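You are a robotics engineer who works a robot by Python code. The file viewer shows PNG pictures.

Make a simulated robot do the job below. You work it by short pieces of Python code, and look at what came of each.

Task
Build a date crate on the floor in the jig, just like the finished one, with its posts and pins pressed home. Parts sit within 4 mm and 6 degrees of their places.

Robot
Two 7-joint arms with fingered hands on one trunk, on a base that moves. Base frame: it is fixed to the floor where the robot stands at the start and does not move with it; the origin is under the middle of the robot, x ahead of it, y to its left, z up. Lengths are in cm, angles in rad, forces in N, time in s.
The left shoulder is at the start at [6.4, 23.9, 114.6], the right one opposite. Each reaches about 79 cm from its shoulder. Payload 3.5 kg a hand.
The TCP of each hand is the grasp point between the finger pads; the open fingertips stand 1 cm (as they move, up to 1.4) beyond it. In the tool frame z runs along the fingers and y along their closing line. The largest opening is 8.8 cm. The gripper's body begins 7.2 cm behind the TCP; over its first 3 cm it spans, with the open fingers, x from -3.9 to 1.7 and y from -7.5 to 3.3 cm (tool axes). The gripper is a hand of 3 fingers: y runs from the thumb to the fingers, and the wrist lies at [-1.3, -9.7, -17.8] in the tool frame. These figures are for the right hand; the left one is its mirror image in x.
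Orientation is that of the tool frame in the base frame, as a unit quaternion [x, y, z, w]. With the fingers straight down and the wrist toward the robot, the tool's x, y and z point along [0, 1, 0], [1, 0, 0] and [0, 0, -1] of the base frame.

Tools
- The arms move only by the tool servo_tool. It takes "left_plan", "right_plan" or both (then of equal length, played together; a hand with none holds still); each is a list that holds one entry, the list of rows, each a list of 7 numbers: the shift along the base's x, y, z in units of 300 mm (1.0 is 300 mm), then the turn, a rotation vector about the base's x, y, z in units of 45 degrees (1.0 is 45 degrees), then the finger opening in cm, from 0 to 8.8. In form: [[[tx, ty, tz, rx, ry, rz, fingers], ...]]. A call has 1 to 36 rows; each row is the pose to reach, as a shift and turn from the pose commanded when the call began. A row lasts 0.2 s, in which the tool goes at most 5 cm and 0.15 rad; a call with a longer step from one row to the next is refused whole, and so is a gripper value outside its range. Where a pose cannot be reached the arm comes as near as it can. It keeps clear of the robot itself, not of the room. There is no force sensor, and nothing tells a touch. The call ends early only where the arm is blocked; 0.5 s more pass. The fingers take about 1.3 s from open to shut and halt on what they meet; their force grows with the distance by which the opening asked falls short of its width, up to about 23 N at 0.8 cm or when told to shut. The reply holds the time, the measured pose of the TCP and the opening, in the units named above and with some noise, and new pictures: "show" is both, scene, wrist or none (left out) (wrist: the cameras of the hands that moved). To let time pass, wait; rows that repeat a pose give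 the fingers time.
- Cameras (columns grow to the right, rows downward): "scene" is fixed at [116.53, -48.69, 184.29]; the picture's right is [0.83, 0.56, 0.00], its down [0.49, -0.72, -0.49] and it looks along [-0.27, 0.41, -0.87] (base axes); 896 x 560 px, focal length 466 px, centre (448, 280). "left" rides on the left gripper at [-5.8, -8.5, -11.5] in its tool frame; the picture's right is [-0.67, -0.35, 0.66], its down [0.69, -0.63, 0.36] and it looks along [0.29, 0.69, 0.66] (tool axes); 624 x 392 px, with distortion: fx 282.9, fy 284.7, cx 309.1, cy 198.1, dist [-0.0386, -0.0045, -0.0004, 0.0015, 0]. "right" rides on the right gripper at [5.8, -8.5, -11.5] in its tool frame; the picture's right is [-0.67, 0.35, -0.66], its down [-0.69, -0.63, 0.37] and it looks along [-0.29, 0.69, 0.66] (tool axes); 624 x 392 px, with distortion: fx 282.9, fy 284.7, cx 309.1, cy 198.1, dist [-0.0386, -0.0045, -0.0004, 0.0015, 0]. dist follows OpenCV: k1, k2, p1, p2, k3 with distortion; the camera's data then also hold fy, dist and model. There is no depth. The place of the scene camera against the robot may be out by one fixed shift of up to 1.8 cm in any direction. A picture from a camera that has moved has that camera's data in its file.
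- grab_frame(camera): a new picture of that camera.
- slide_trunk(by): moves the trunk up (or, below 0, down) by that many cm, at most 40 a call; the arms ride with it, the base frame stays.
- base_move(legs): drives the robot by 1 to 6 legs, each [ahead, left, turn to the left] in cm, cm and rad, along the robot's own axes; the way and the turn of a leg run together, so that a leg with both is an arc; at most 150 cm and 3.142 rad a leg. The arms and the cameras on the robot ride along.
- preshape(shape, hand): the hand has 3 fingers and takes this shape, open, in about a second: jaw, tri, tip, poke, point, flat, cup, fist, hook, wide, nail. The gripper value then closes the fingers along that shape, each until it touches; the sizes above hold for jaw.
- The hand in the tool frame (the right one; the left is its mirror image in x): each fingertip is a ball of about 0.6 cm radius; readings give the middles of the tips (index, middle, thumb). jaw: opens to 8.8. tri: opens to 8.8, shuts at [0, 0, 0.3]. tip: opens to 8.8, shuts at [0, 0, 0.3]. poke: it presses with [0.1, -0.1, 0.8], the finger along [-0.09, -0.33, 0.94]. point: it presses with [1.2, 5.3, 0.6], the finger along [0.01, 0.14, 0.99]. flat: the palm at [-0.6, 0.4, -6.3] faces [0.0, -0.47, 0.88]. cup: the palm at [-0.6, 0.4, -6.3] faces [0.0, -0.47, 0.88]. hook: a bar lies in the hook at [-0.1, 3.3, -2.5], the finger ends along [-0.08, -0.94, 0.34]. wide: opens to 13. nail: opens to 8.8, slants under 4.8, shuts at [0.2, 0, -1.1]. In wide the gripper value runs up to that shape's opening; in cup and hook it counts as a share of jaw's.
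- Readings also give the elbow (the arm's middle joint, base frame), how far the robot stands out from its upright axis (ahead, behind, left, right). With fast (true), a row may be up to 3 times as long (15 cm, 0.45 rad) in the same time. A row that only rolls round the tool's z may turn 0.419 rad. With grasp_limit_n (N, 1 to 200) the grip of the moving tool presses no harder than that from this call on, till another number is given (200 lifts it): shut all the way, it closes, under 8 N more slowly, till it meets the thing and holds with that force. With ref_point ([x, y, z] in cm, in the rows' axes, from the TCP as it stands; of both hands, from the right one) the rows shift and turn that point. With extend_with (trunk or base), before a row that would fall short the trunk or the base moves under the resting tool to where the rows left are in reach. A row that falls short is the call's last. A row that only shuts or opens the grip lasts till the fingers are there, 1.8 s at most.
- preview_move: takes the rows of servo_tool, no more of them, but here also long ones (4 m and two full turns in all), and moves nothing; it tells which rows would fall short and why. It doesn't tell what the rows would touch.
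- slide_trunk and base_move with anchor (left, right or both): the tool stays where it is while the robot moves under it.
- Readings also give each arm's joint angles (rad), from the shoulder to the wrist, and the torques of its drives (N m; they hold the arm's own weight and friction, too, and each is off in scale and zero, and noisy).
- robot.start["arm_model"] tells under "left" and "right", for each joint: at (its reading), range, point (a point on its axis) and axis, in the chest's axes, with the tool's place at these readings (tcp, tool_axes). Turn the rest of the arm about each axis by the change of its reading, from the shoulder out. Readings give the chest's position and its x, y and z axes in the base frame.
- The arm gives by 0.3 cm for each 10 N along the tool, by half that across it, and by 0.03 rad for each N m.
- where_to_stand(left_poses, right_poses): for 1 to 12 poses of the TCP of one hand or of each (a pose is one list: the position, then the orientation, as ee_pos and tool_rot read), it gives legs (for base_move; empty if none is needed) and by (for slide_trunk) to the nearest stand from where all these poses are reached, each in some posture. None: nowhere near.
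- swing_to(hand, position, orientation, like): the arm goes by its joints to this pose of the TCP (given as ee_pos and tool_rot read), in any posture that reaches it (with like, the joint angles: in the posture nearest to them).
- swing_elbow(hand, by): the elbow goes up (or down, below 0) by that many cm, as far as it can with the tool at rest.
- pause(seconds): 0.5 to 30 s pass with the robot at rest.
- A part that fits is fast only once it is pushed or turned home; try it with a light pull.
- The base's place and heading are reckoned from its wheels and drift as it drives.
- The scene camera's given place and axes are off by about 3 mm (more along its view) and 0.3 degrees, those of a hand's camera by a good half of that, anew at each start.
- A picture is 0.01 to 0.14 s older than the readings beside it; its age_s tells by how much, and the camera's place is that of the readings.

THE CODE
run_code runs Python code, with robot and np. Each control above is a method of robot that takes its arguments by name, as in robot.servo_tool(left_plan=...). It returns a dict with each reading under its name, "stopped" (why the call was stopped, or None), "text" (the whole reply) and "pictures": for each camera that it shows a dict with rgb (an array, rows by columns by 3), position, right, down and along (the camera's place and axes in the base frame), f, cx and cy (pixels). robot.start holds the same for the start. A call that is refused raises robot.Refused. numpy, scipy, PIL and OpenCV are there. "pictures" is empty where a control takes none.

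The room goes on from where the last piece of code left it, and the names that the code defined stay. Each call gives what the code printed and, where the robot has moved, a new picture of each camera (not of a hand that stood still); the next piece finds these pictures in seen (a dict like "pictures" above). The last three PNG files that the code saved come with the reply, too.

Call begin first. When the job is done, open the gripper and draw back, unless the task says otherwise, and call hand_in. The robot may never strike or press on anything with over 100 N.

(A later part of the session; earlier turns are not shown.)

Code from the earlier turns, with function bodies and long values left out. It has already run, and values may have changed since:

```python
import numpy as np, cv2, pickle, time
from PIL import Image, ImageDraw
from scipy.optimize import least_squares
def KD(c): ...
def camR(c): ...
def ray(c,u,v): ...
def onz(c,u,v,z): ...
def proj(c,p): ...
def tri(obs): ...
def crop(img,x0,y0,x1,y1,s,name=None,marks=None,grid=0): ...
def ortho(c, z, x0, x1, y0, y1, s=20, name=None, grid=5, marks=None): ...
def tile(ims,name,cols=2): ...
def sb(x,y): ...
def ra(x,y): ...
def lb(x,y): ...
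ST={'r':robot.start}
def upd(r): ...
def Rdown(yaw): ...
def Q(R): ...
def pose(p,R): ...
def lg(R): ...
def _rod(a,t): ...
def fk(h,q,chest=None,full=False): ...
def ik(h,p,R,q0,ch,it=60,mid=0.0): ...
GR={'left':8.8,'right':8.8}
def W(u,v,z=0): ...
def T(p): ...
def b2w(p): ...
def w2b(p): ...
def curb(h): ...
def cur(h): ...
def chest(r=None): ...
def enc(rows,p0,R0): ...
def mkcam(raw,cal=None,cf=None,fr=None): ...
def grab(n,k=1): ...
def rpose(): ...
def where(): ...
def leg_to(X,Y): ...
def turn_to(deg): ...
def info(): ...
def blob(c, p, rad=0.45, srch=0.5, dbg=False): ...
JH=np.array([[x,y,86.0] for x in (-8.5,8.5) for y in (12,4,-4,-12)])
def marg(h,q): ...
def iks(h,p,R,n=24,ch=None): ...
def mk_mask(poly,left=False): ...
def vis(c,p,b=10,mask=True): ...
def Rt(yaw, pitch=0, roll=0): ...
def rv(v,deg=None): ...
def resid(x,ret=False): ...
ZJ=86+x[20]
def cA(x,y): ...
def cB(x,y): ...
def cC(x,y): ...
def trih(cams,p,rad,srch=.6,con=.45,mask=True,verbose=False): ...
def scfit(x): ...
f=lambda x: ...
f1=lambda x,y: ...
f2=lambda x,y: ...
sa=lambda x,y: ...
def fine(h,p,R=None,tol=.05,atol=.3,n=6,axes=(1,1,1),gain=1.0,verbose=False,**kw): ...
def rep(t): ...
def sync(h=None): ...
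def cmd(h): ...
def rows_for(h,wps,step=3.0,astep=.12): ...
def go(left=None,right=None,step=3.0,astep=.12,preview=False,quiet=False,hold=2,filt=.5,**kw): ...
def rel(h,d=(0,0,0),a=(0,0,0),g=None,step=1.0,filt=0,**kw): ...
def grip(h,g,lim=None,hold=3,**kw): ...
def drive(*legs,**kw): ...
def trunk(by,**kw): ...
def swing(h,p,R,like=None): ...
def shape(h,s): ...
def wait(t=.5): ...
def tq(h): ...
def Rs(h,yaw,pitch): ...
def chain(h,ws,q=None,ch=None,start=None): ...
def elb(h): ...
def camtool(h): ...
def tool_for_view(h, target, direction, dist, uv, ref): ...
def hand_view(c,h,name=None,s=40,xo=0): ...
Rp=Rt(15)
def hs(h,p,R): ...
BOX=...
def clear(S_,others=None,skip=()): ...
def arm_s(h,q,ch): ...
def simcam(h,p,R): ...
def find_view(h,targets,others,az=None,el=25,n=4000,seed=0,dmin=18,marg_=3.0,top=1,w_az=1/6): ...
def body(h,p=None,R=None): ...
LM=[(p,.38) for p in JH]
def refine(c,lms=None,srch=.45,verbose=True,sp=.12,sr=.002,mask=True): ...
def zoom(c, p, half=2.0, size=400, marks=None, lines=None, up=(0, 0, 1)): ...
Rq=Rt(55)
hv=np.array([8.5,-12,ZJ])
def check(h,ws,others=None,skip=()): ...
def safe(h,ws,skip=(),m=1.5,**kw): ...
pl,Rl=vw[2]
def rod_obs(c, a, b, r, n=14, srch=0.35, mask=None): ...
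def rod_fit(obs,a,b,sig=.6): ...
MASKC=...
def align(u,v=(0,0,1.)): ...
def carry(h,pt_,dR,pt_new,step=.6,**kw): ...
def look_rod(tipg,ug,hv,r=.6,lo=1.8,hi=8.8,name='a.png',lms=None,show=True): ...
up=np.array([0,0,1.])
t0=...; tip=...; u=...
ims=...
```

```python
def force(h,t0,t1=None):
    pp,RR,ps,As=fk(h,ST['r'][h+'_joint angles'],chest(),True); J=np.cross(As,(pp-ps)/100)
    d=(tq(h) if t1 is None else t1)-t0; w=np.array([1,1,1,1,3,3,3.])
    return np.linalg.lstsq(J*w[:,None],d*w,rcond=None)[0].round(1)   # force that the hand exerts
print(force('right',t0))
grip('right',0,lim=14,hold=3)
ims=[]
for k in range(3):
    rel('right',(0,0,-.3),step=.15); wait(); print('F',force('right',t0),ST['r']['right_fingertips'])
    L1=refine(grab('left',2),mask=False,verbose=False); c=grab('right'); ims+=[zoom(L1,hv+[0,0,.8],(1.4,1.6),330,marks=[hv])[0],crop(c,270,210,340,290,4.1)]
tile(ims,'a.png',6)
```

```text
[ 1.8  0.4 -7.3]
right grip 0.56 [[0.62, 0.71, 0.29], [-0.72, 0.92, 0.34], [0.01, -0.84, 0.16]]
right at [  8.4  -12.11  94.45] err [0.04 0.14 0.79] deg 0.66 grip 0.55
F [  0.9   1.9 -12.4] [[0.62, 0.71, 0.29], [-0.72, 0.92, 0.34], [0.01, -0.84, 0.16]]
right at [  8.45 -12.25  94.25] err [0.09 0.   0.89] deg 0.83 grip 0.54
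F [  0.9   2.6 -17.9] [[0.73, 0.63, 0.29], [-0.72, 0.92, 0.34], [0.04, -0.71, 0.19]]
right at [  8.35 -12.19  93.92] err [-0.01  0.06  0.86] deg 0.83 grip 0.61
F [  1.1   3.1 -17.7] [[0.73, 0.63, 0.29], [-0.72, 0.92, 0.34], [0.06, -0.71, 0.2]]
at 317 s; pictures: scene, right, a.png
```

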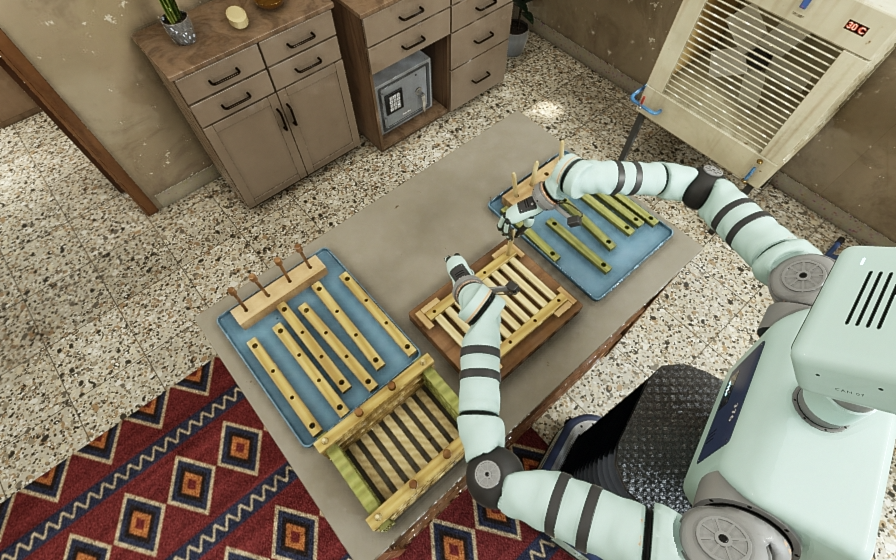

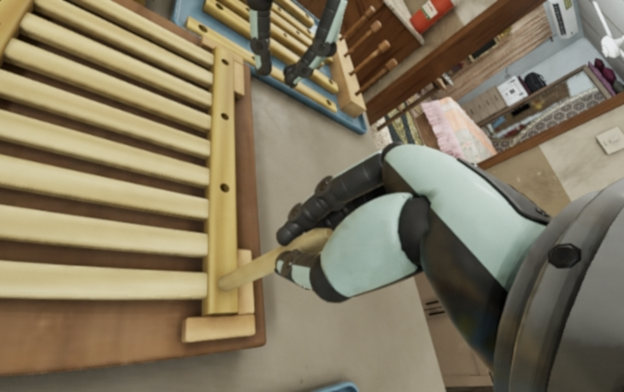

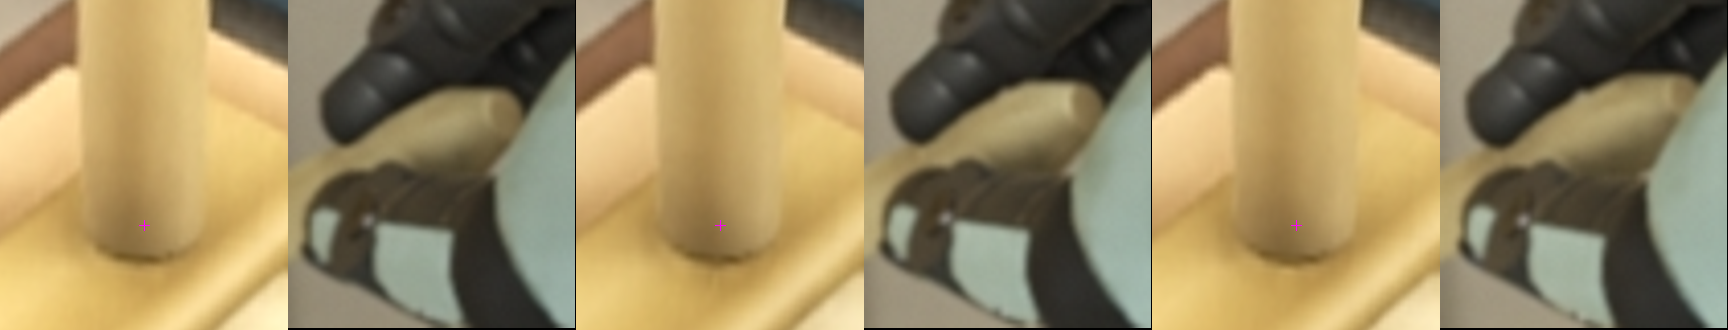

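```python
ims=[]
for dz in (.7,.35):
    rel('right',(0,0,dz),step=.2); wait(); print('F',force('right',t0))
    L1=refine(grab('left',2),mask=False,verbose=False); ims+=[zoom(L1,hv+[0,0,.8],(1.4,1.6),330,marks=[hv])[0]]
rel('right',(0,0,-.35),step=.2); print('F',force('right',t0))
grip('right',3.0,hold=2); wait()
L1=refine(grab('left',2),mask=False,verbose=False); ims+=[zoom(L1,hv+[0,0,.8],(1.4,1.6),330,marks=[hv])[0]]
rel('right',(0,0,5.5),step=1,filt=.5); wait()
tip,u,L1,R1=look_rod(hv+[0,0,-1.3],up,hv,lo=2,hi=10,show=False)
zl,fl=zoom(L1,hv+[0,0,10.2],(1.4,1.6),330,marks=[hv+[0,0,10.35]]); zr,fr=zoom(R1,hv+[0,0,10.2],(1.4,1.6),330,marks=[hv+[0,0,10.35]])
tile(ims+[zl,zr],'a.png',5)
```

```text
right at [  8.44 -12.28  93.97] err [ 0.07 -0.03  0.21] deg 0.51 grip 0.63
F [ 1.4 -0.2 -4.2]
right at [  8.43 -12.22  94.15] err [0.07 0.03 0.04] deg 0.49 grip 0.54
F [-0.2  0.5  0.3]
right at [  8.35 -12.14  94.15] err [-0.01  0.11  0.39] deg 0.41 grip 0.54
F [-1.6 -0.7 -4.1]
right grip 3.12 [[0.78, 2.14, 0.32], [-0.73, 2.12, 0.23], [0.12, -2.06, 0.16]]
right at [  8.4  -12.22  99.36] err [0.04 0.03 0.1 ] deg 0.36 grip 3.12
left refined on 2 shift [-0.02  0.15  0.08] res 0.10
right refined on 4 shift [ 0.    0.03 -0.06] res 0.11
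n [14, 14] res 0.01 tip [  8.56 -12.03  84.35] off [ 0.06 -0.03 -1.3 ] tilt [-0.4  0.3]
at 326 s; pictures: scene, right, a.png
```

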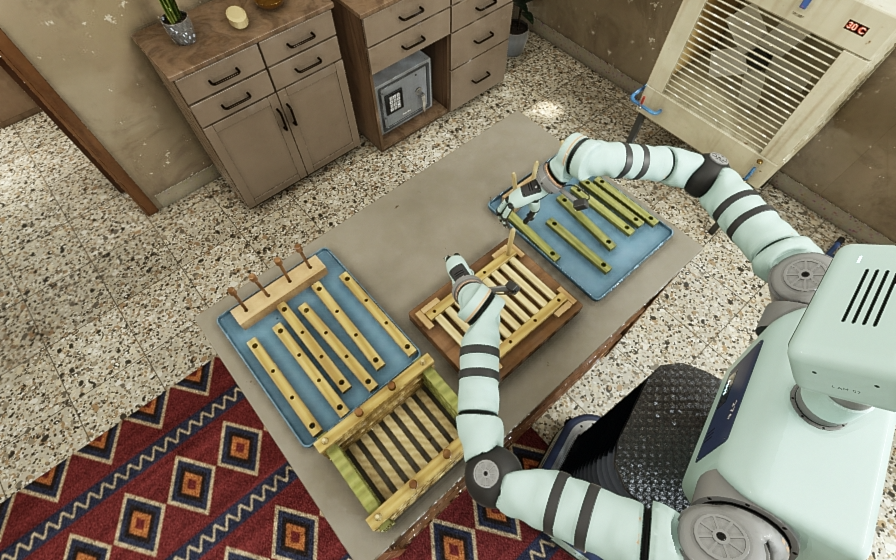

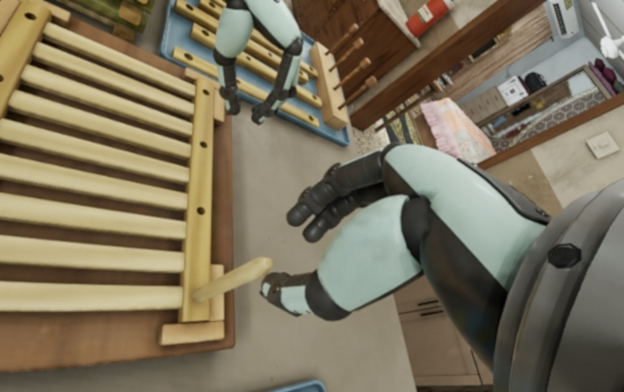

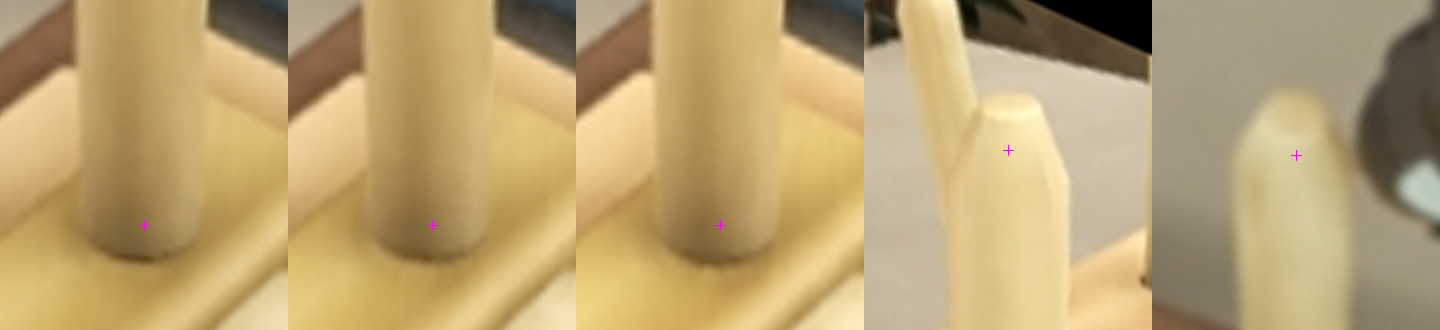

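```python
ptop,e=tri([(L1,*fl(144,106)),(R1,*fr(146,114))]); print(ptop,e)
rel('right',(0,0,4),step=2,filt=.5)
shape('right','poke'); print(GR)
fd=np.array([-0.09,-0.33,0.94]); fd/=np.linalg.norm(fd)
def Rpoke(h,yaw):
    R=Rt(yaw); f=fd*([1,1,1] if h=='right' else [-1,1,1]); return align(R@f,(0,0,-1))@R
Rk=Rpoke('right',55); print(Rk)
ball=np.array(ST['r']['right_fingertips'][0])
go(right=[(ptop+[0,0,3.0]-Rk@ball,Rk)],step=1.5); wait(); print(ST['r']['right_fingertips'],ST['r']['right_grip_width'],elb('right'))
L1=refine(grab('left',2),mask=False); R1=refine(grab('right',2))
```

```text
[  8.56  -11.997  96.475] [array([-1.4, -0.4]), array([-1. ,  0.5])]
right at [  8.45 -12.28 103.28] err [ 0.08 -0.04 -0.03] deg 0.19 grip 3.12
right poke 0.0 [[0.05, 0.58, 0.33], [-0.86, -0.29, -3.51], [1.0, 0.13, -3.08]]
{'left': 1.0, 'right': 0.0}
[[-0.825  0.554  0.116]
 [ 0.559  0.764  0.322]
 [ 0.09   0.33  -0.94 ]]
right at [  8.3  -12.52  99.66] err [0.06 0.06 0.07] deg 0.28 grip 0.0
[[0.19, 0.18, 0.34], [-0.78, -0.25, -4.03], [0.5, -0.24, -3.41]] 0.0 [-17.  -45.6 107. ]
left refined on 2 shift [-0.03  0.15  0.07] res 0.07
right refined on 3 shift [-0.02  0.07  0.03] res 0.18
at 331 s; pictures: scene, right
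```

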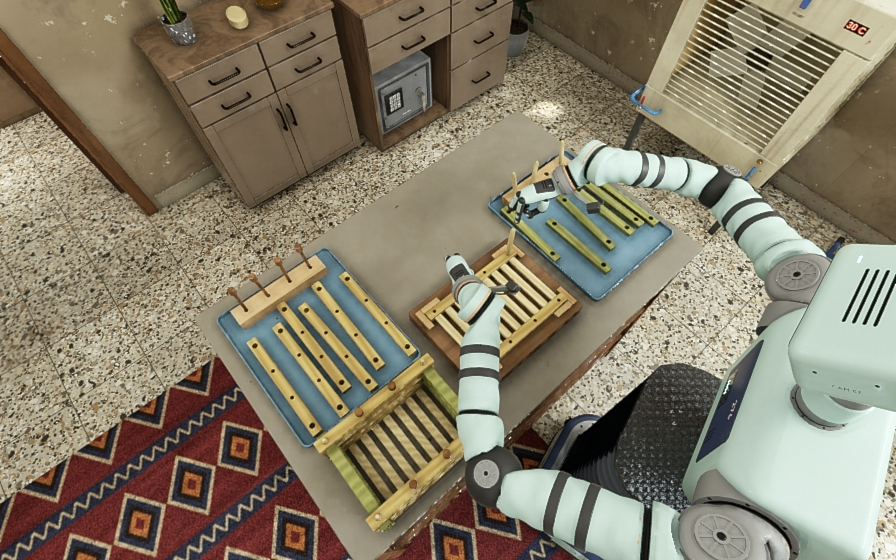

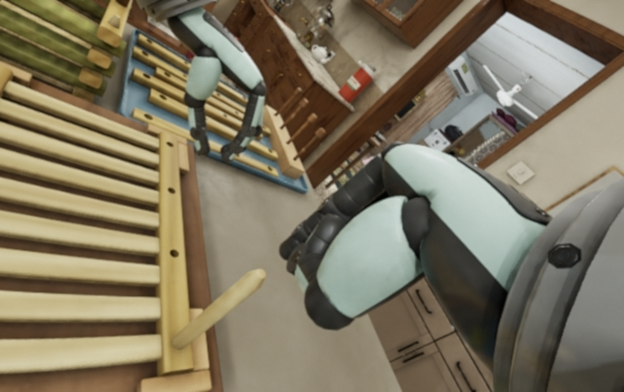

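```python
ball=np.array([0.15,0.12,0.32])
go(right=[(ptop+[0,0,1.0]-Rk@ball,Rk)],step=.8); wait(); print(ST['r']['right_fingertips'])
L1=refine(grab('left',2),mask=False); R1=refine(grab('right',2))
bw=R1['tool'][0]+R1['tool'][1]@ball; print(bw-ptop)
zl,fl=zoom(L1,ptop+[0,0,.6],(2,2),400,marks=[ptop,bw]); zr,fr=zoom(R1,ptop+[0,0,.6],(2,2),400,marks=[ptop,bw]); tile([zl,zr],'a.png')
```

```text
right at [  8.46 -12.32  97.66] err [-0.12 -0.04 -0.06] deg 0.50 grip 0.0
[[0.19, 0.18, 0.34], [-0.78, -0.25, -4.03], [0.5, -0.24, -3.41]]
left refined on 2 shift [-0.02  0.15  0.08] res 0.09
right refined on 3 shift [0.   0.1  0.06] res 0.14
[-0.101  0.05   1.001]
at 332 s; pictures: scene, right, a.png
```

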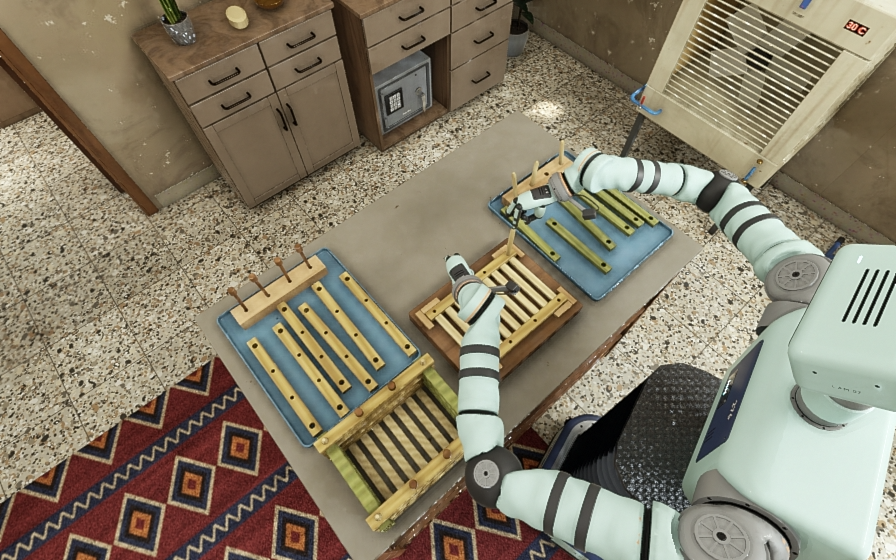

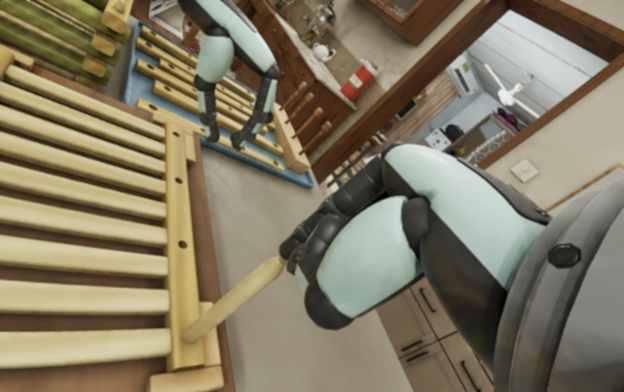

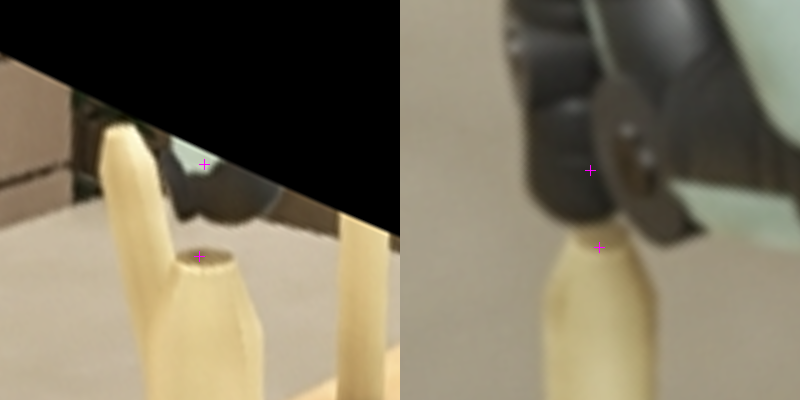

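```python
ball=np.array([0.3,0.02,0.3])
rel('right',(.3,-.05,-.15)); wait(); t0=tq('right'); ims=[]
for k in range(8):
    rel('right',(0,0,-.28),step=.14,quiet=True); F=force('right',t0)
    print(k,'z',cur('right')[0].round(2),'F',F,ST['r']['right_fingertips'][0])
    L1=refine(grab('left'),mask=False,verbose=False); a=Image.new('RGB',(220,440)); a.paste(zoom(L1,ptop+[0,0,.1],1.2,220,marks=[ptop])[0],(0,0)); a.paste(zoom(L1,hv+[0,0,.3],1.2,220,marks=[hv])[0],(0,220)); ims.append(a)
    if F[2]<-28 or np.hypot(*F[:2])>12: break
tile(ims,'a.png',8)
```

```text
right at [  8.73 -12.28  97.6 ] err [-0.09  0.07  0.06] deg 0.25 grip 0.0
0 z [  8.79 -12.37  97.31] F [ 1.5  1.6 -1.2] [0.19, 0.18, 0.34]
1 z [  8.77 -12.28  97.16] F [ 2.1  2.2 -3. ] [0.19, 0.18, 0.34]
2 z [  8.85 -12.37  97.11] F [ 1.   2.2 -7.1] [0.19, 0.18, 0.34]
3 z [  8.72 -12.43  96.98] F [  2.2   3.4 -13.6] [0.19, 0.18, 0.34]
4 z [  8.74 -12.39  96.94] F [  1.1   3.6 -18.9] [0.2, 0.03, 0.26]
5 z [  8.85 -12.24  96.88] F [  0.4   1.3 -23.6] [0.27, -0.11, 0.24]
right at [  8.7  -12.18  96.91] err [-0.12  0.16  1.33] deg 0.93 grip 0.0
6 z [  8.7  -12.18  96.91] F [  1.2   4.2 -28.8] [0.25, -0.04, 0.19]
at 341 s; pictures: scene, right, a.png
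```

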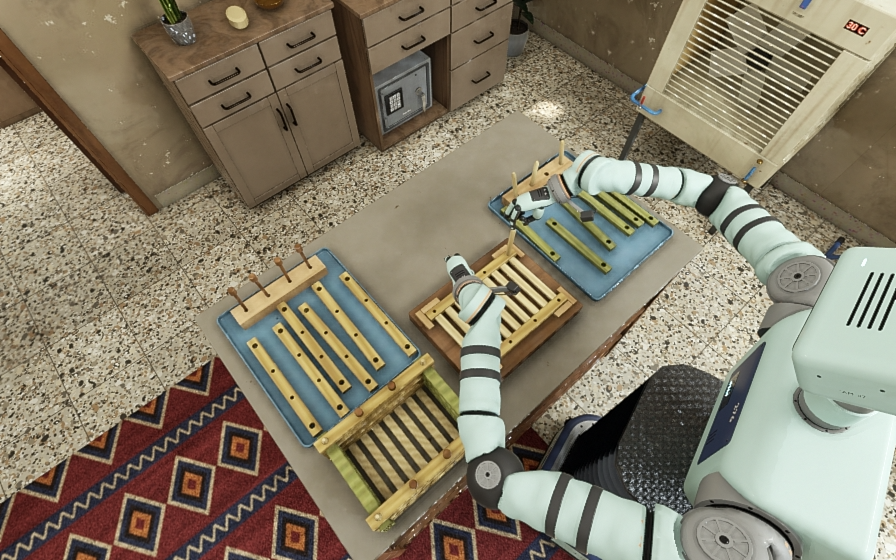

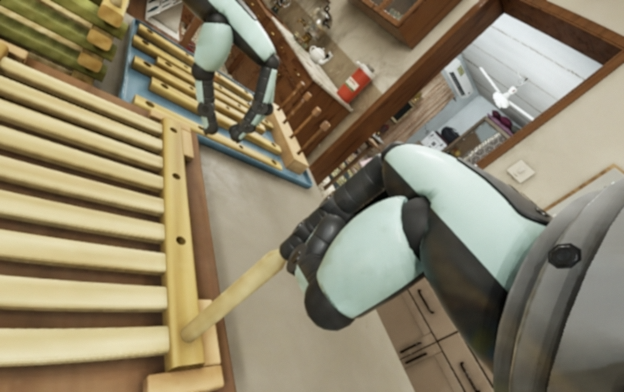

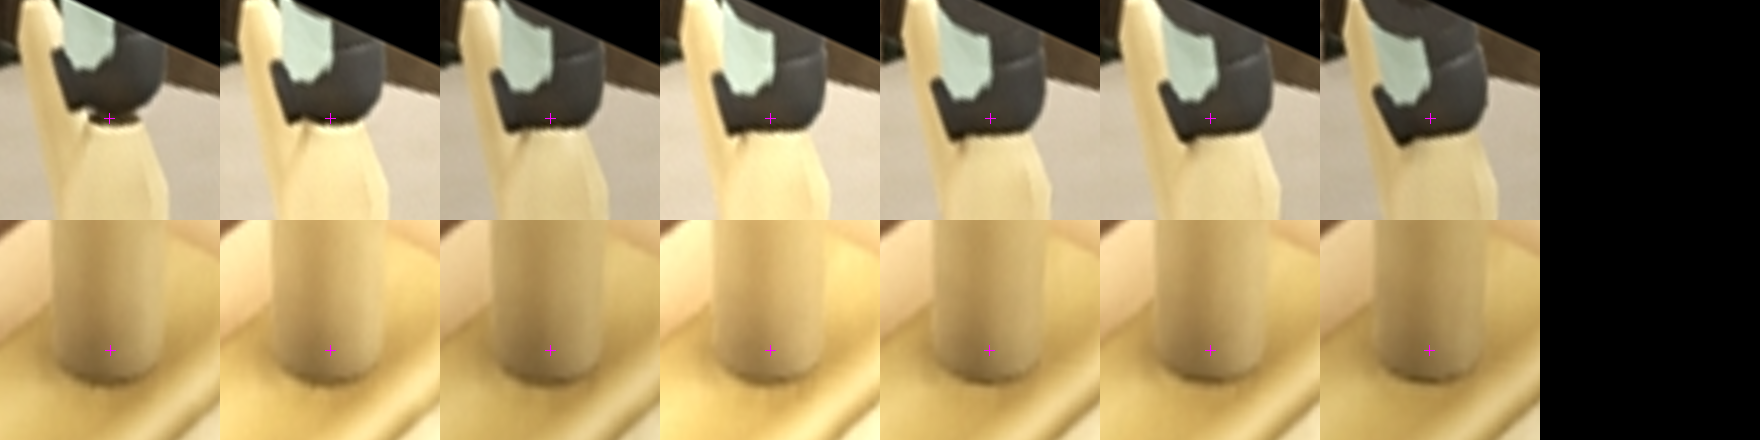

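```python
rel('right',(0,0,4.5),step=.5,filt=.5); wait()
L1=refine(grab('left',2),mask=False); zl,fl=zoom(L1,ptop,1.2,300,marks=[ptop]); print(onz(L1,*fl(150,150),ptop[2]))
safe('left',[(cmd('left')[0]+[-3,0,9],None if False else cmd('left')[1])])
go(right=[((5,-25,112),Rt(55))])
FVs=[]
tg=[np.array([-1.1,21.5,81.5]),np.array([-1.1,22.95,92.5])]
for h,az in (('right',95),('right',60)):
    vw=find_view(h,tg,body('left',[-10,35,110],Rt(-20)),az=az,el=15,dmin=17,n=3000,w_az=.4); FVs.append(vw)
zl.save('a.png')
```

```text
right at [  8.84 -12.4  100.13] err [ 0.02 -0.06  0.05] deg 0.30 grip 0.0
left refined on 2 shift [0.14 0.04 0.08] res 0.12
[  8.549 -11.99   96.475]
left at [  6.23   3.44 102.52] err [-0.33  0.21  0.13] deg 0.20 grip 0.8
right at [  5.09 -25.05 112.02] err [ 0.09 -0.05  0.02] deg 0.48 grip 0.0
view [ 7.2 10.2 94.7] d 26 az 85 el 31 [ 1.06  0.5  -0.7   1.43  1.25 -0.71  0.12]
view [ 1.3 12.1 94.4] d 23 az 57 el 28 [ 1.06  0.45 -0.92  1.76  0.43 -1.06  0.85]
at 348 s; pictures: scene, right, left, a.png
```

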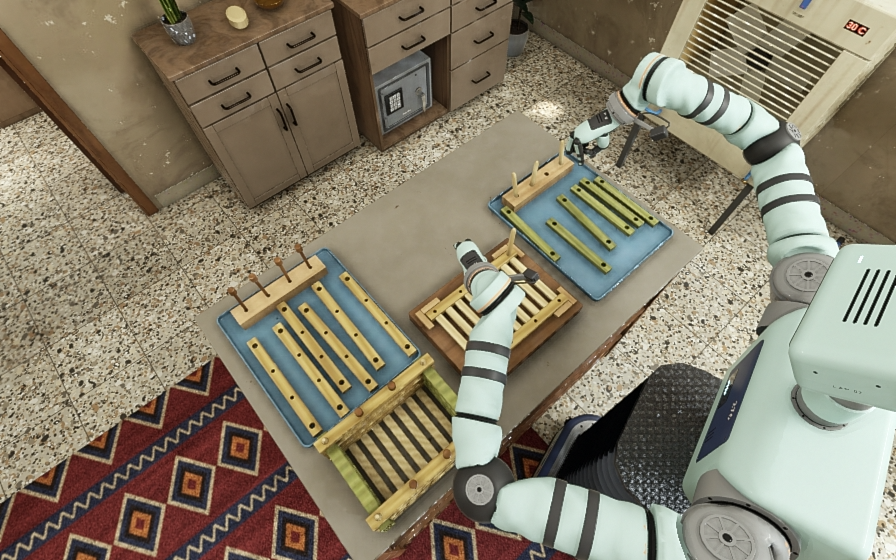

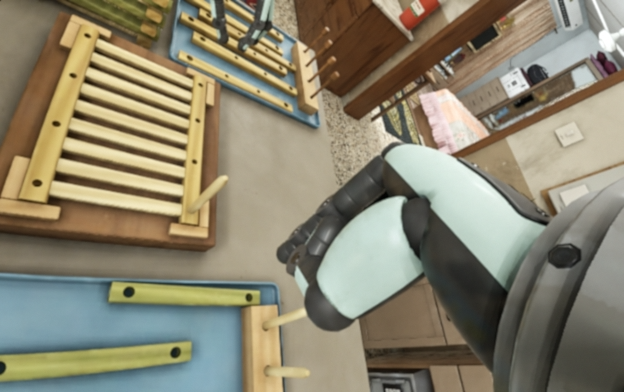

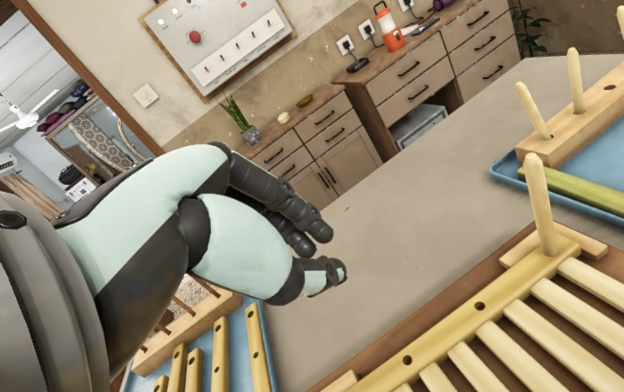

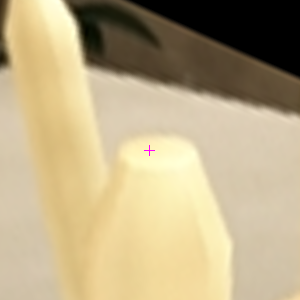

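```python
BOX['p1']=[7.5,9.5,-13,-11,0,96.6]
safe('left',[((-5,25,112),Rt(-20)),((-12,42,112),Rt(-10))])
vw=[find_view('right',tg,body('left'),az=az,el=15,dmin=17,n=3000,w_az=.4) for az in (95,60)]
FV=[]
for p,R in vw:
    safe('right',[(p+[0,0,10],R),(p,R)]); print(elb('right')); wait(); FV.append(refine(grab('right',3)))
    rel('right',(0,0,10),step=3,filt=.5)
zs=[zoom(c,[-1.1,22,86.5],(4.5,7.5),900,marks=[[-1.1,22.95,z] for z in (92,92.5,93)]+[[-1.1,20.95,z] for z in (80,81,82,91,92)]) for c in FV]
tile([z[0] for z in zs],'a.png')
```

```text
left at [-12.22  41.99 111.79] err [-0.22 -0.01 -0.21] deg 0.26 grip 0.8
view [ 7.2 10.2 94.7] d 26 az 85 el 31 [ 1.06  0.5  -0.7   1.42  1.26 -0.71  0.11]
view [ 1.3 12.1 94.4] d 23 az 57 el 28 [ 1.05  0.45 -0.92  1.75  0.43 -1.06  0.84]
right at [ 7.19 10.46 94.85] err [-0.06  0.25  0.18] deg 0.31 grip 0.0
[-13.7 -28.8 100.4]
right refined on 1 shift [ 0.1  -0.02  0.05] res 0.04
right at [  7.18  10.72 104.91] err [-0.04  0.38  0.15] deg 0.22 grip 0.0
right at [ 1.26 11.94 94.37] err [-0.02 -0.2  -0.07] deg 0.34 grip 0.0
[-15.7 -28.1  97.2]
right refined on 1 shift [-0.03  0.06 -0.02] res 0.02
right at [  1.22  11.95 104.27] err [-0.05 -0.09 -0.14] deg 0.25 grip 0.0
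at 362 s; pictures: scene, right, left, a.png
```

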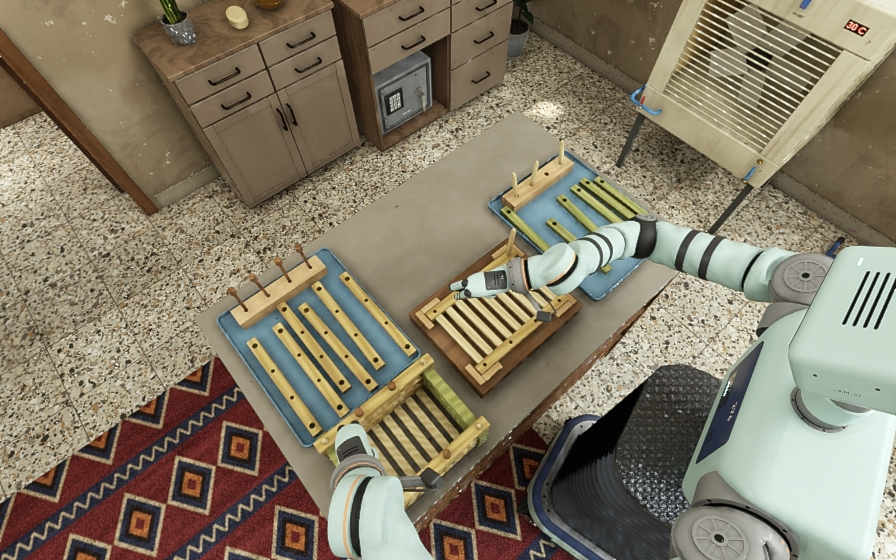

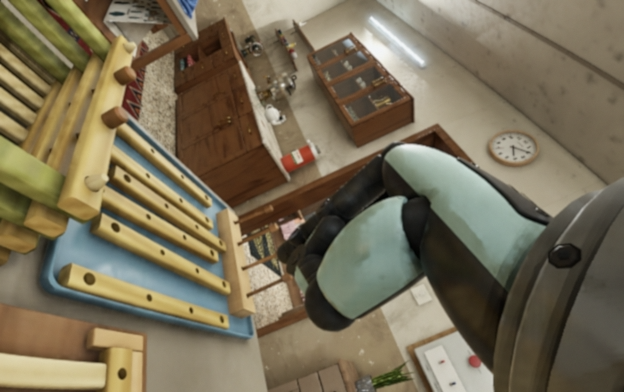

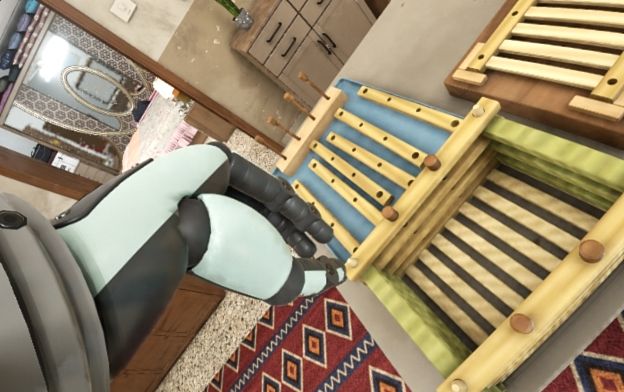

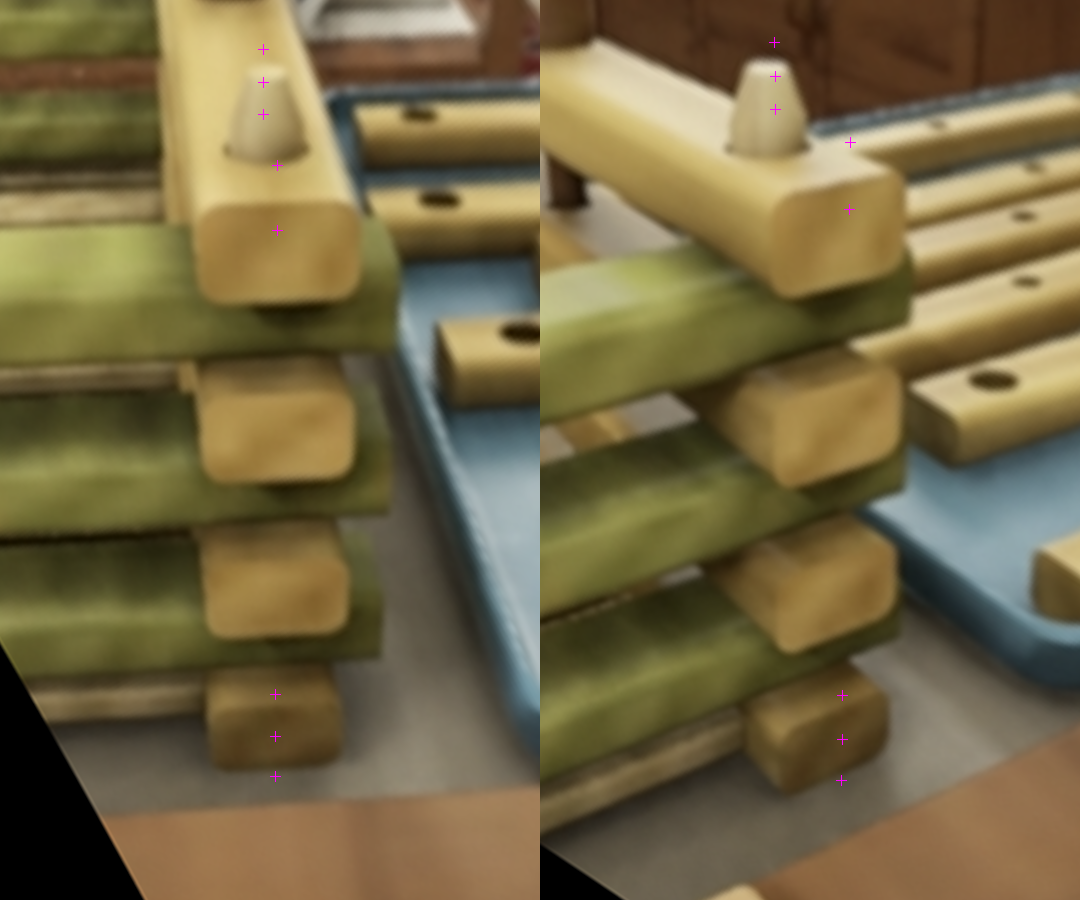

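```python
go(right=[((8.5,-12,104),Rq)])
shape('right','tri'); grip('right',3.0,hold=1)
safe('left',[((-5,25,110),Rt(-20)),(pl+[-4,3,8],Rl),(pl,Rl)])
def pull_test(h,top,R,hv,o,dz=(.25,.25,.25),lim=6):
    go(**{h:[(top+[0,0,2.5],R)]},step=1.5,quiet=True); go(**{h:[(top+[0,0,-1.8],R)]},step=1,quiet=True)
    grip(h,1.8,hold=0); grip(h,0,lim=lim,hold=8); t0=tq(h); ims=[]
    c0=refine(grab(o,2),mask=False,verbose=False)
    def im():
        c=dict(c0); c['rgb']=grab(o,2)['rgb']; return zoom(c,hv+[0,0,-.2],(2,2),300,marks=[hv])[0]
    ims.append(im())
    for d in dz:
        rel(h,(0,0,d),step=.13,quiet=True); print('F',force(h,t0),cur(h)[0].round(2)); ims.append(im())
    rel(h,(0,0,-sum(dz)),step=.15,quiet=True); print('F',force(h,t0)); ims.append(im())
    tile(ims,'a.png',len(ims))
pull_test('right',np.array([8.53,-12,96.47]),Rq,hv,'left')
```

```text
right at [  8.58 -12.07 103.93] err [ 0.08 -0.07 -0.07] deg 0.26 grip 0.0
right tri 8.04 [[0.53, 4.56, 0.37], [-0.77, 4.41, 0.4], [0.1, -4.69, 0.18]]
right grip 3.07 [[0.69, 2.1, 0.22], [-0.78, 2.13, 0.33], [-0.03, -2.13, 0.21]]
left at [ 9.68  3.16 93.54] err [ 0.02 -0.    0.22] deg 0.24 grip 0.8
right grip 1.8 [[0.67, 1.47, 0.37], [-0.7, 1.5, 0.21], [-0.01, -1.37, 0.17]]
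right grip 0.41 [[0.72, 0.51, 0.22], [-0.73, 0.83, 0.38], [0.03, -1.02, 0.22]]
F [-0.8 -0.4  1.3] [  8.29 -12.01  94.8 ]
F [-0.1 -1.3  2. ] [  8.42 -11.99  95.11]
F [ 0.1 -1.4  2.6] [  8.4  -11.99  95.49]
F [ 0.2 -0.8 -1.8]
at 383 s; pictures: scene, right, left, a.png
```

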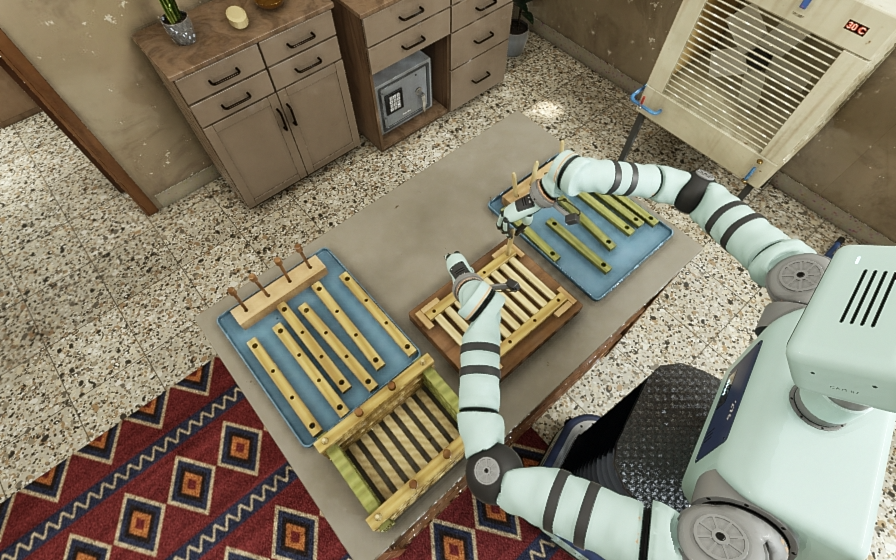

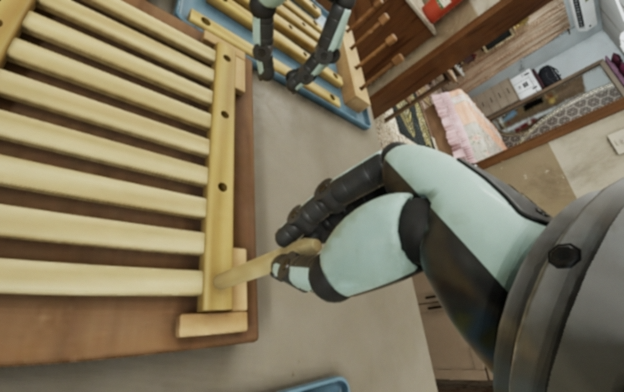

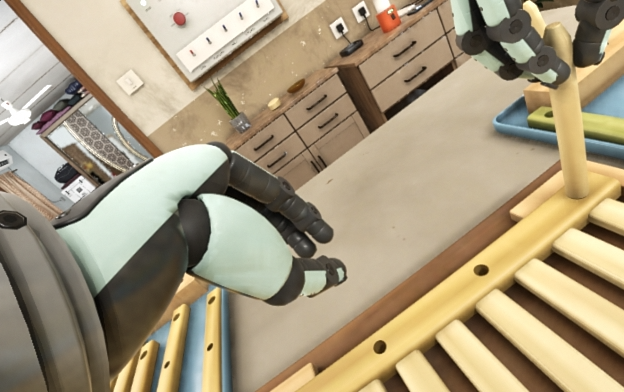

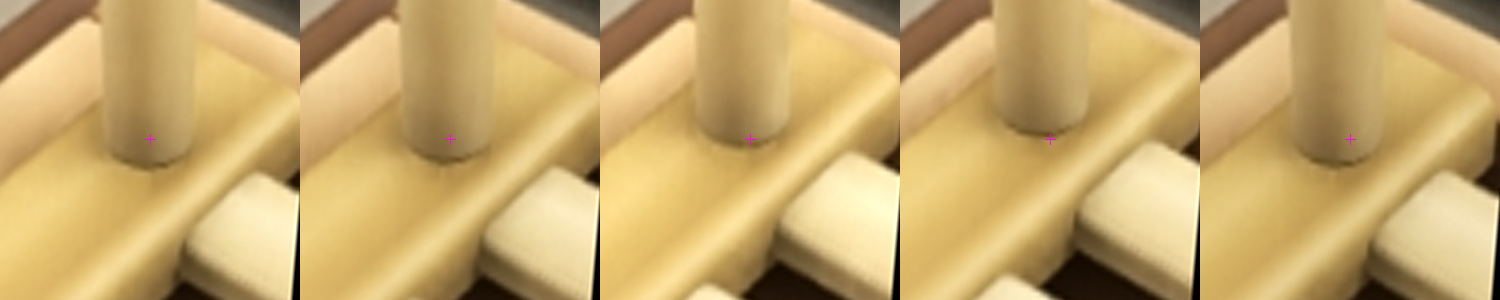

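```python
grip('right',3.0,hold=2); rel('right',(0,0,8),step=1.5,filt=.5)
JH0=np.array([[x,y,ZJ] for x in (-8.5,8.5) for y in (12,4,-4,-12)]); FREE=[0,1,2,3,4,5,6]
def floor_pose(cams,zs=None,idx=None):
    global JH,LM
    A=[];B=[]
    for c in cams:
        for j in (FREE if idx is None else idx):
            p=JH[j].copy()
            if zs is not None: p[2]=zs
            if vis(c,p):
                b=blob(c,p,.38,.5)
                if b and b['con']>.6 and .62<b['d']<.9: A.append(JH0[j,:2]);B.append(b['p'][:2])
    A=np.array(A);B=np.array(B)
    f=lambda x:(A@rv([0,0,x[2]])[:2,:2].T+x[:2]-B).ravel()
    s=least_squares(f,np.zeros(3),loss='soft_l1',f_scale=.05); x=s.x
    print('floor',x[:2].round(2),'deg %.2f'%np.degrees(x[2]),'n',len(A),'res %.2f'%np.abs(s.fun).max())
    JH=JH0@rv([0,0,x[2]]).T+[x[0],x[1],0]; LM=[(JH[j],.38) for j in FREE]
safe('left',[(pl+[-4,3,10],Rl),((-8,28,110),Rt(-20))])
P2=np.array([21.35,-34.08,92.65])
go(right=[((15,-25,108),Rt(30)),(P2+[0,0,8],Rp)]); go(right=[(P2+[0,0,2.5],Rp)],step=1.5); wait()
S1=grab('scene',3); floor_pose([S1]); c=grab('right')
tile([ortho(S1,ZJ,-14,14,-18,18,18,marks=JH),crop(c,140,170,400,392,2.3,marks=[proj(c,P2),proj(c,P2-[0,0,8.8])])],'a.png')
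```

```text
right grip 3.01 [[0.73, 2.04, 0.29], [-0.73, 2.06, 0.32], [0.02, -2.23, 0.34]]
right at [  8.41 -12.04 102.94] err [0.01 0.01 0.21] deg 0.11 grip 3.01
left at [ -7.99  27.76 109.91] err [ 0.01 -0.24 -0.09] deg 0.34 grip 0.8
right at [ 21.38 -34.07 100.66] err [0.03 0.01 0.01] deg 0.39 grip 3.01
right at [ 21.59 -33.98  95.  ] err [ 0.24  0.1  -0.15] deg 0.39 grip 3.01
floor [0.09 0.02] deg 0.04 n 7 res 0.04
at 395 s; pictures: scene, right, left, a.png
```

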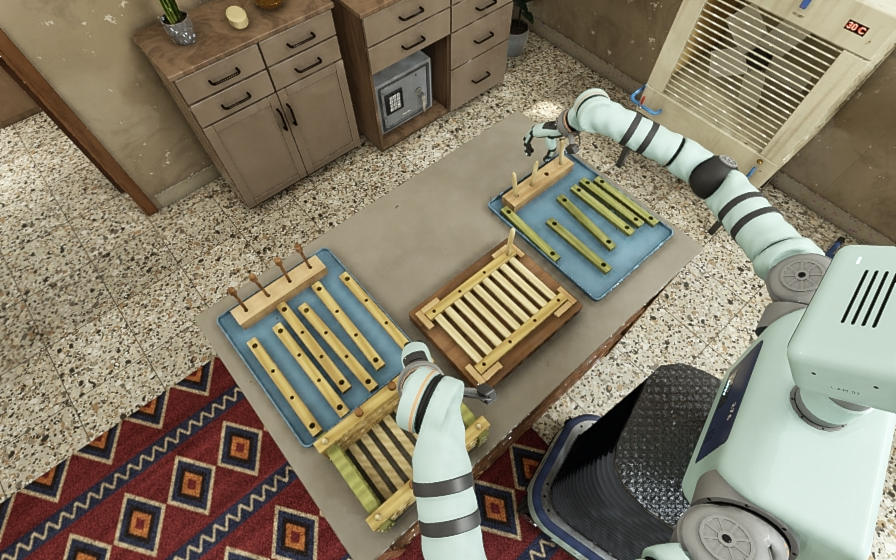

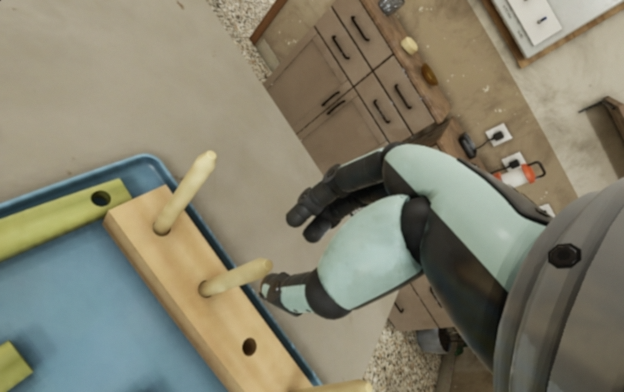

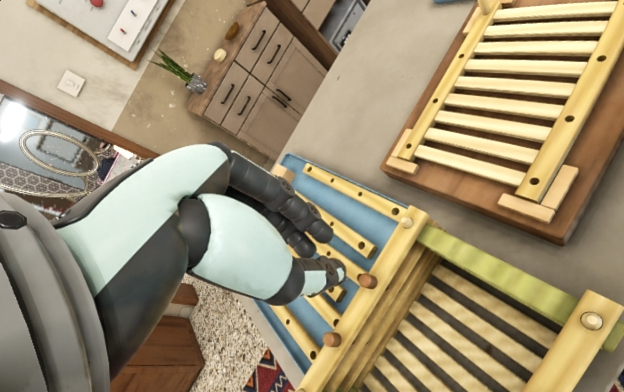

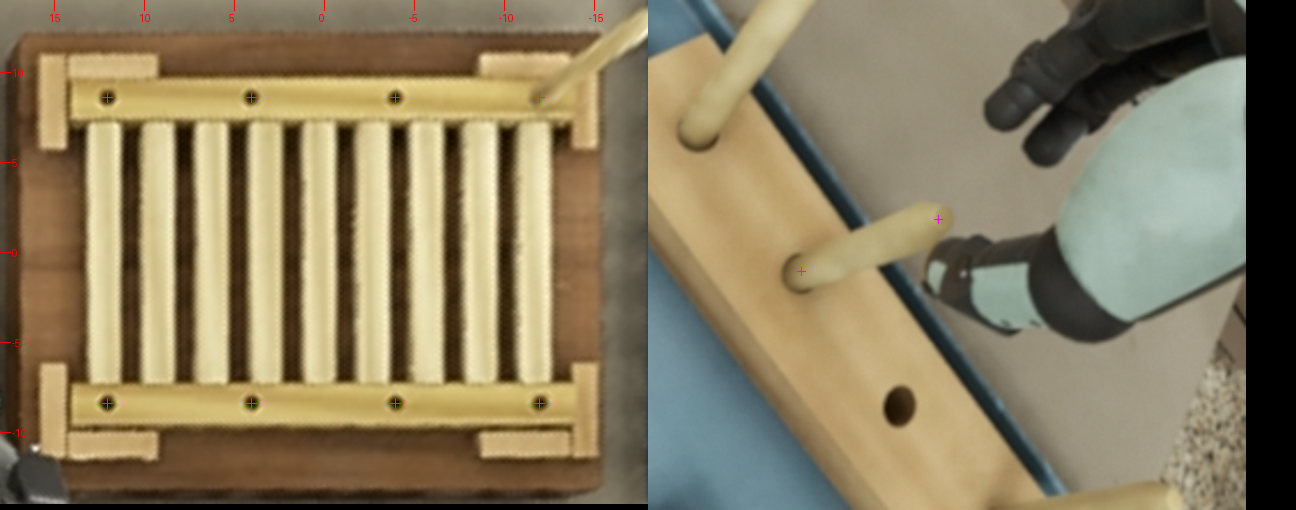

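```python
def pick_rod(h,top,R,ax=(0,0,1),depth=1.8,lim=7,lift=4.8):
    ax=np.array(ax,float); ax/=np.linalg.norm(ax)
    go(**{h:[(top+ax*1.5,R)]},step=1,quiet=True); go(**{h:[(top-ax*depth,R)]},step=1)
    grip(h,1.8,hold=1); grip(h,0,lim=lim,hold=8)
pick_rod('right',P2,Rp)
rel('right',(0,0,1.6),step=.4,quiet=True); rel('right',(0,0,3.2),step=.8); print(ST['r']['right_fingertips'])
hv=JH[4].copy(); Rq=Rt(45)
assert ST['r']['right_grip_width']>.3
go(right=[(cmd('right')[0]+[0,0,14],None),((10,-10,110),Rq),(hv+[0,0,20],Rq)],step=2.5,astep=.08); print(elb('right'),ST['r']['right_joint angles'],ST['r']['right_fingertips'])
vw=find_view('left',[hv,hv+[0,0,11]],body('right',hv+[0,0,9],Rq),az=-60,top=3,dmin=20)
```

```text
right at [ 21.5  -34.14  90.72] err [ 0.15 -0.06 -0.13] deg 0.18 grip 3.01
right grip 1.79 [[0.68, 1.41, 0.36], [-0.74, 1.5, 0.32], [-0.04, -1.36, 0.14]]
right grip 0.49 [[0.81, 0.84, 0.39], [-0.68, 0.74, 0.35], [-0.02, -0.9, 0.17]]
right at [ 21.17 -34.    95.55] err [-0.25  0.11 -0.04] deg 0.09 grip 0.49
[[0.81, 0.84, 0.39], [-0.68, 0.74, 0.35], [-0.02, -0.9, 0.17]]
right at [  8.48  12.04 105.75] err [-0.1   0.01  0.1 ] deg 0.19 grip 0.0
[-11.5 -18.5 115.3] [1.66, 0.347, -0.853, 0.955, 1.497, -1.52, 0.799] [[0.7, -0.04, 0.33], [-0.78, 0.04, 0.34], [0.03, -0.48, 0.29]]
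view [10.4 24.2 96.4] d 22 az -49 el 30 [ 1.01  0.66 -0.38  1.18  1.76 -0.96 -0.42]
view [10.9 23.5 97.4] d 20 az -43 el 36 [ 1.1   0.74 -0.6   1.33  1.4  -0.9  -0.12]
view [ 8.2 23.2 95.3] d 23 az -48 el 25 [ 1.    0.66 -0.37  1.19  1.87 -1.14 -0.62]
at 410 s; pictures: scene, right
```

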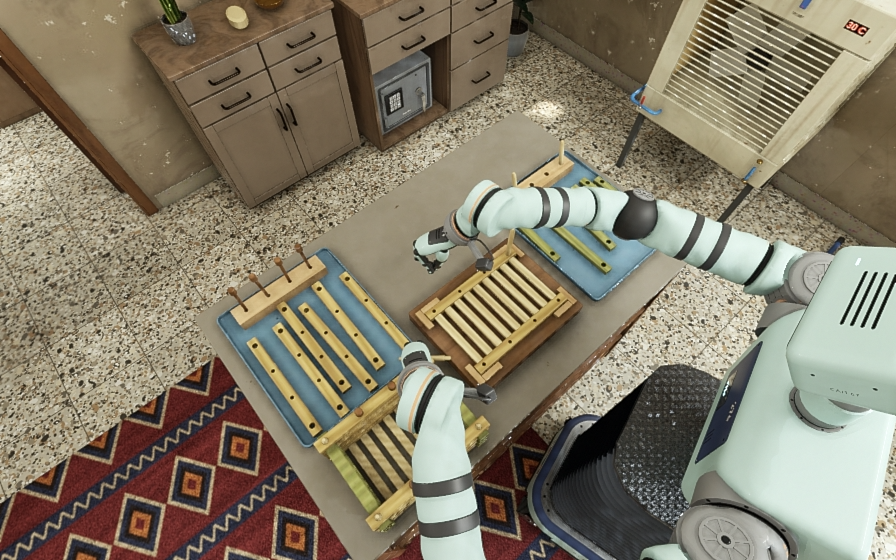

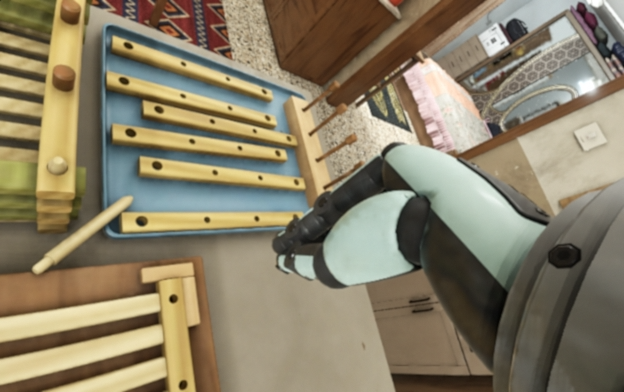

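```python
grip('right',3.0,hold=1); wait()
R1=refine(grab('right',2)); L1=refine(grab('left',2))
safe('left',[((-14,40,112),Rt(-10))]); S1=grab('scene',2)
tile([ortho(c,80.75,-10,12,10,30,22,grid=2) for c in (R1,S1)],'a.png',2)
```

```text
right grip 2.93 [[0.68, 2.15, 0.32], [-0.75, 2.1, 0.31], [-0.06, -2.26, 0.27]]
right refined on 1 shift [0.04 0.08 0.02] res 0.04
left refined on 6 shift [ 0.06  0.01 -0.08] res 0.17
left at [-14.07  39.89 111.55] err [-0.07 -0.11 -0.45] deg 0.44 grip 0.8
at 416 s; pictures: scene, right, left, a.png
```

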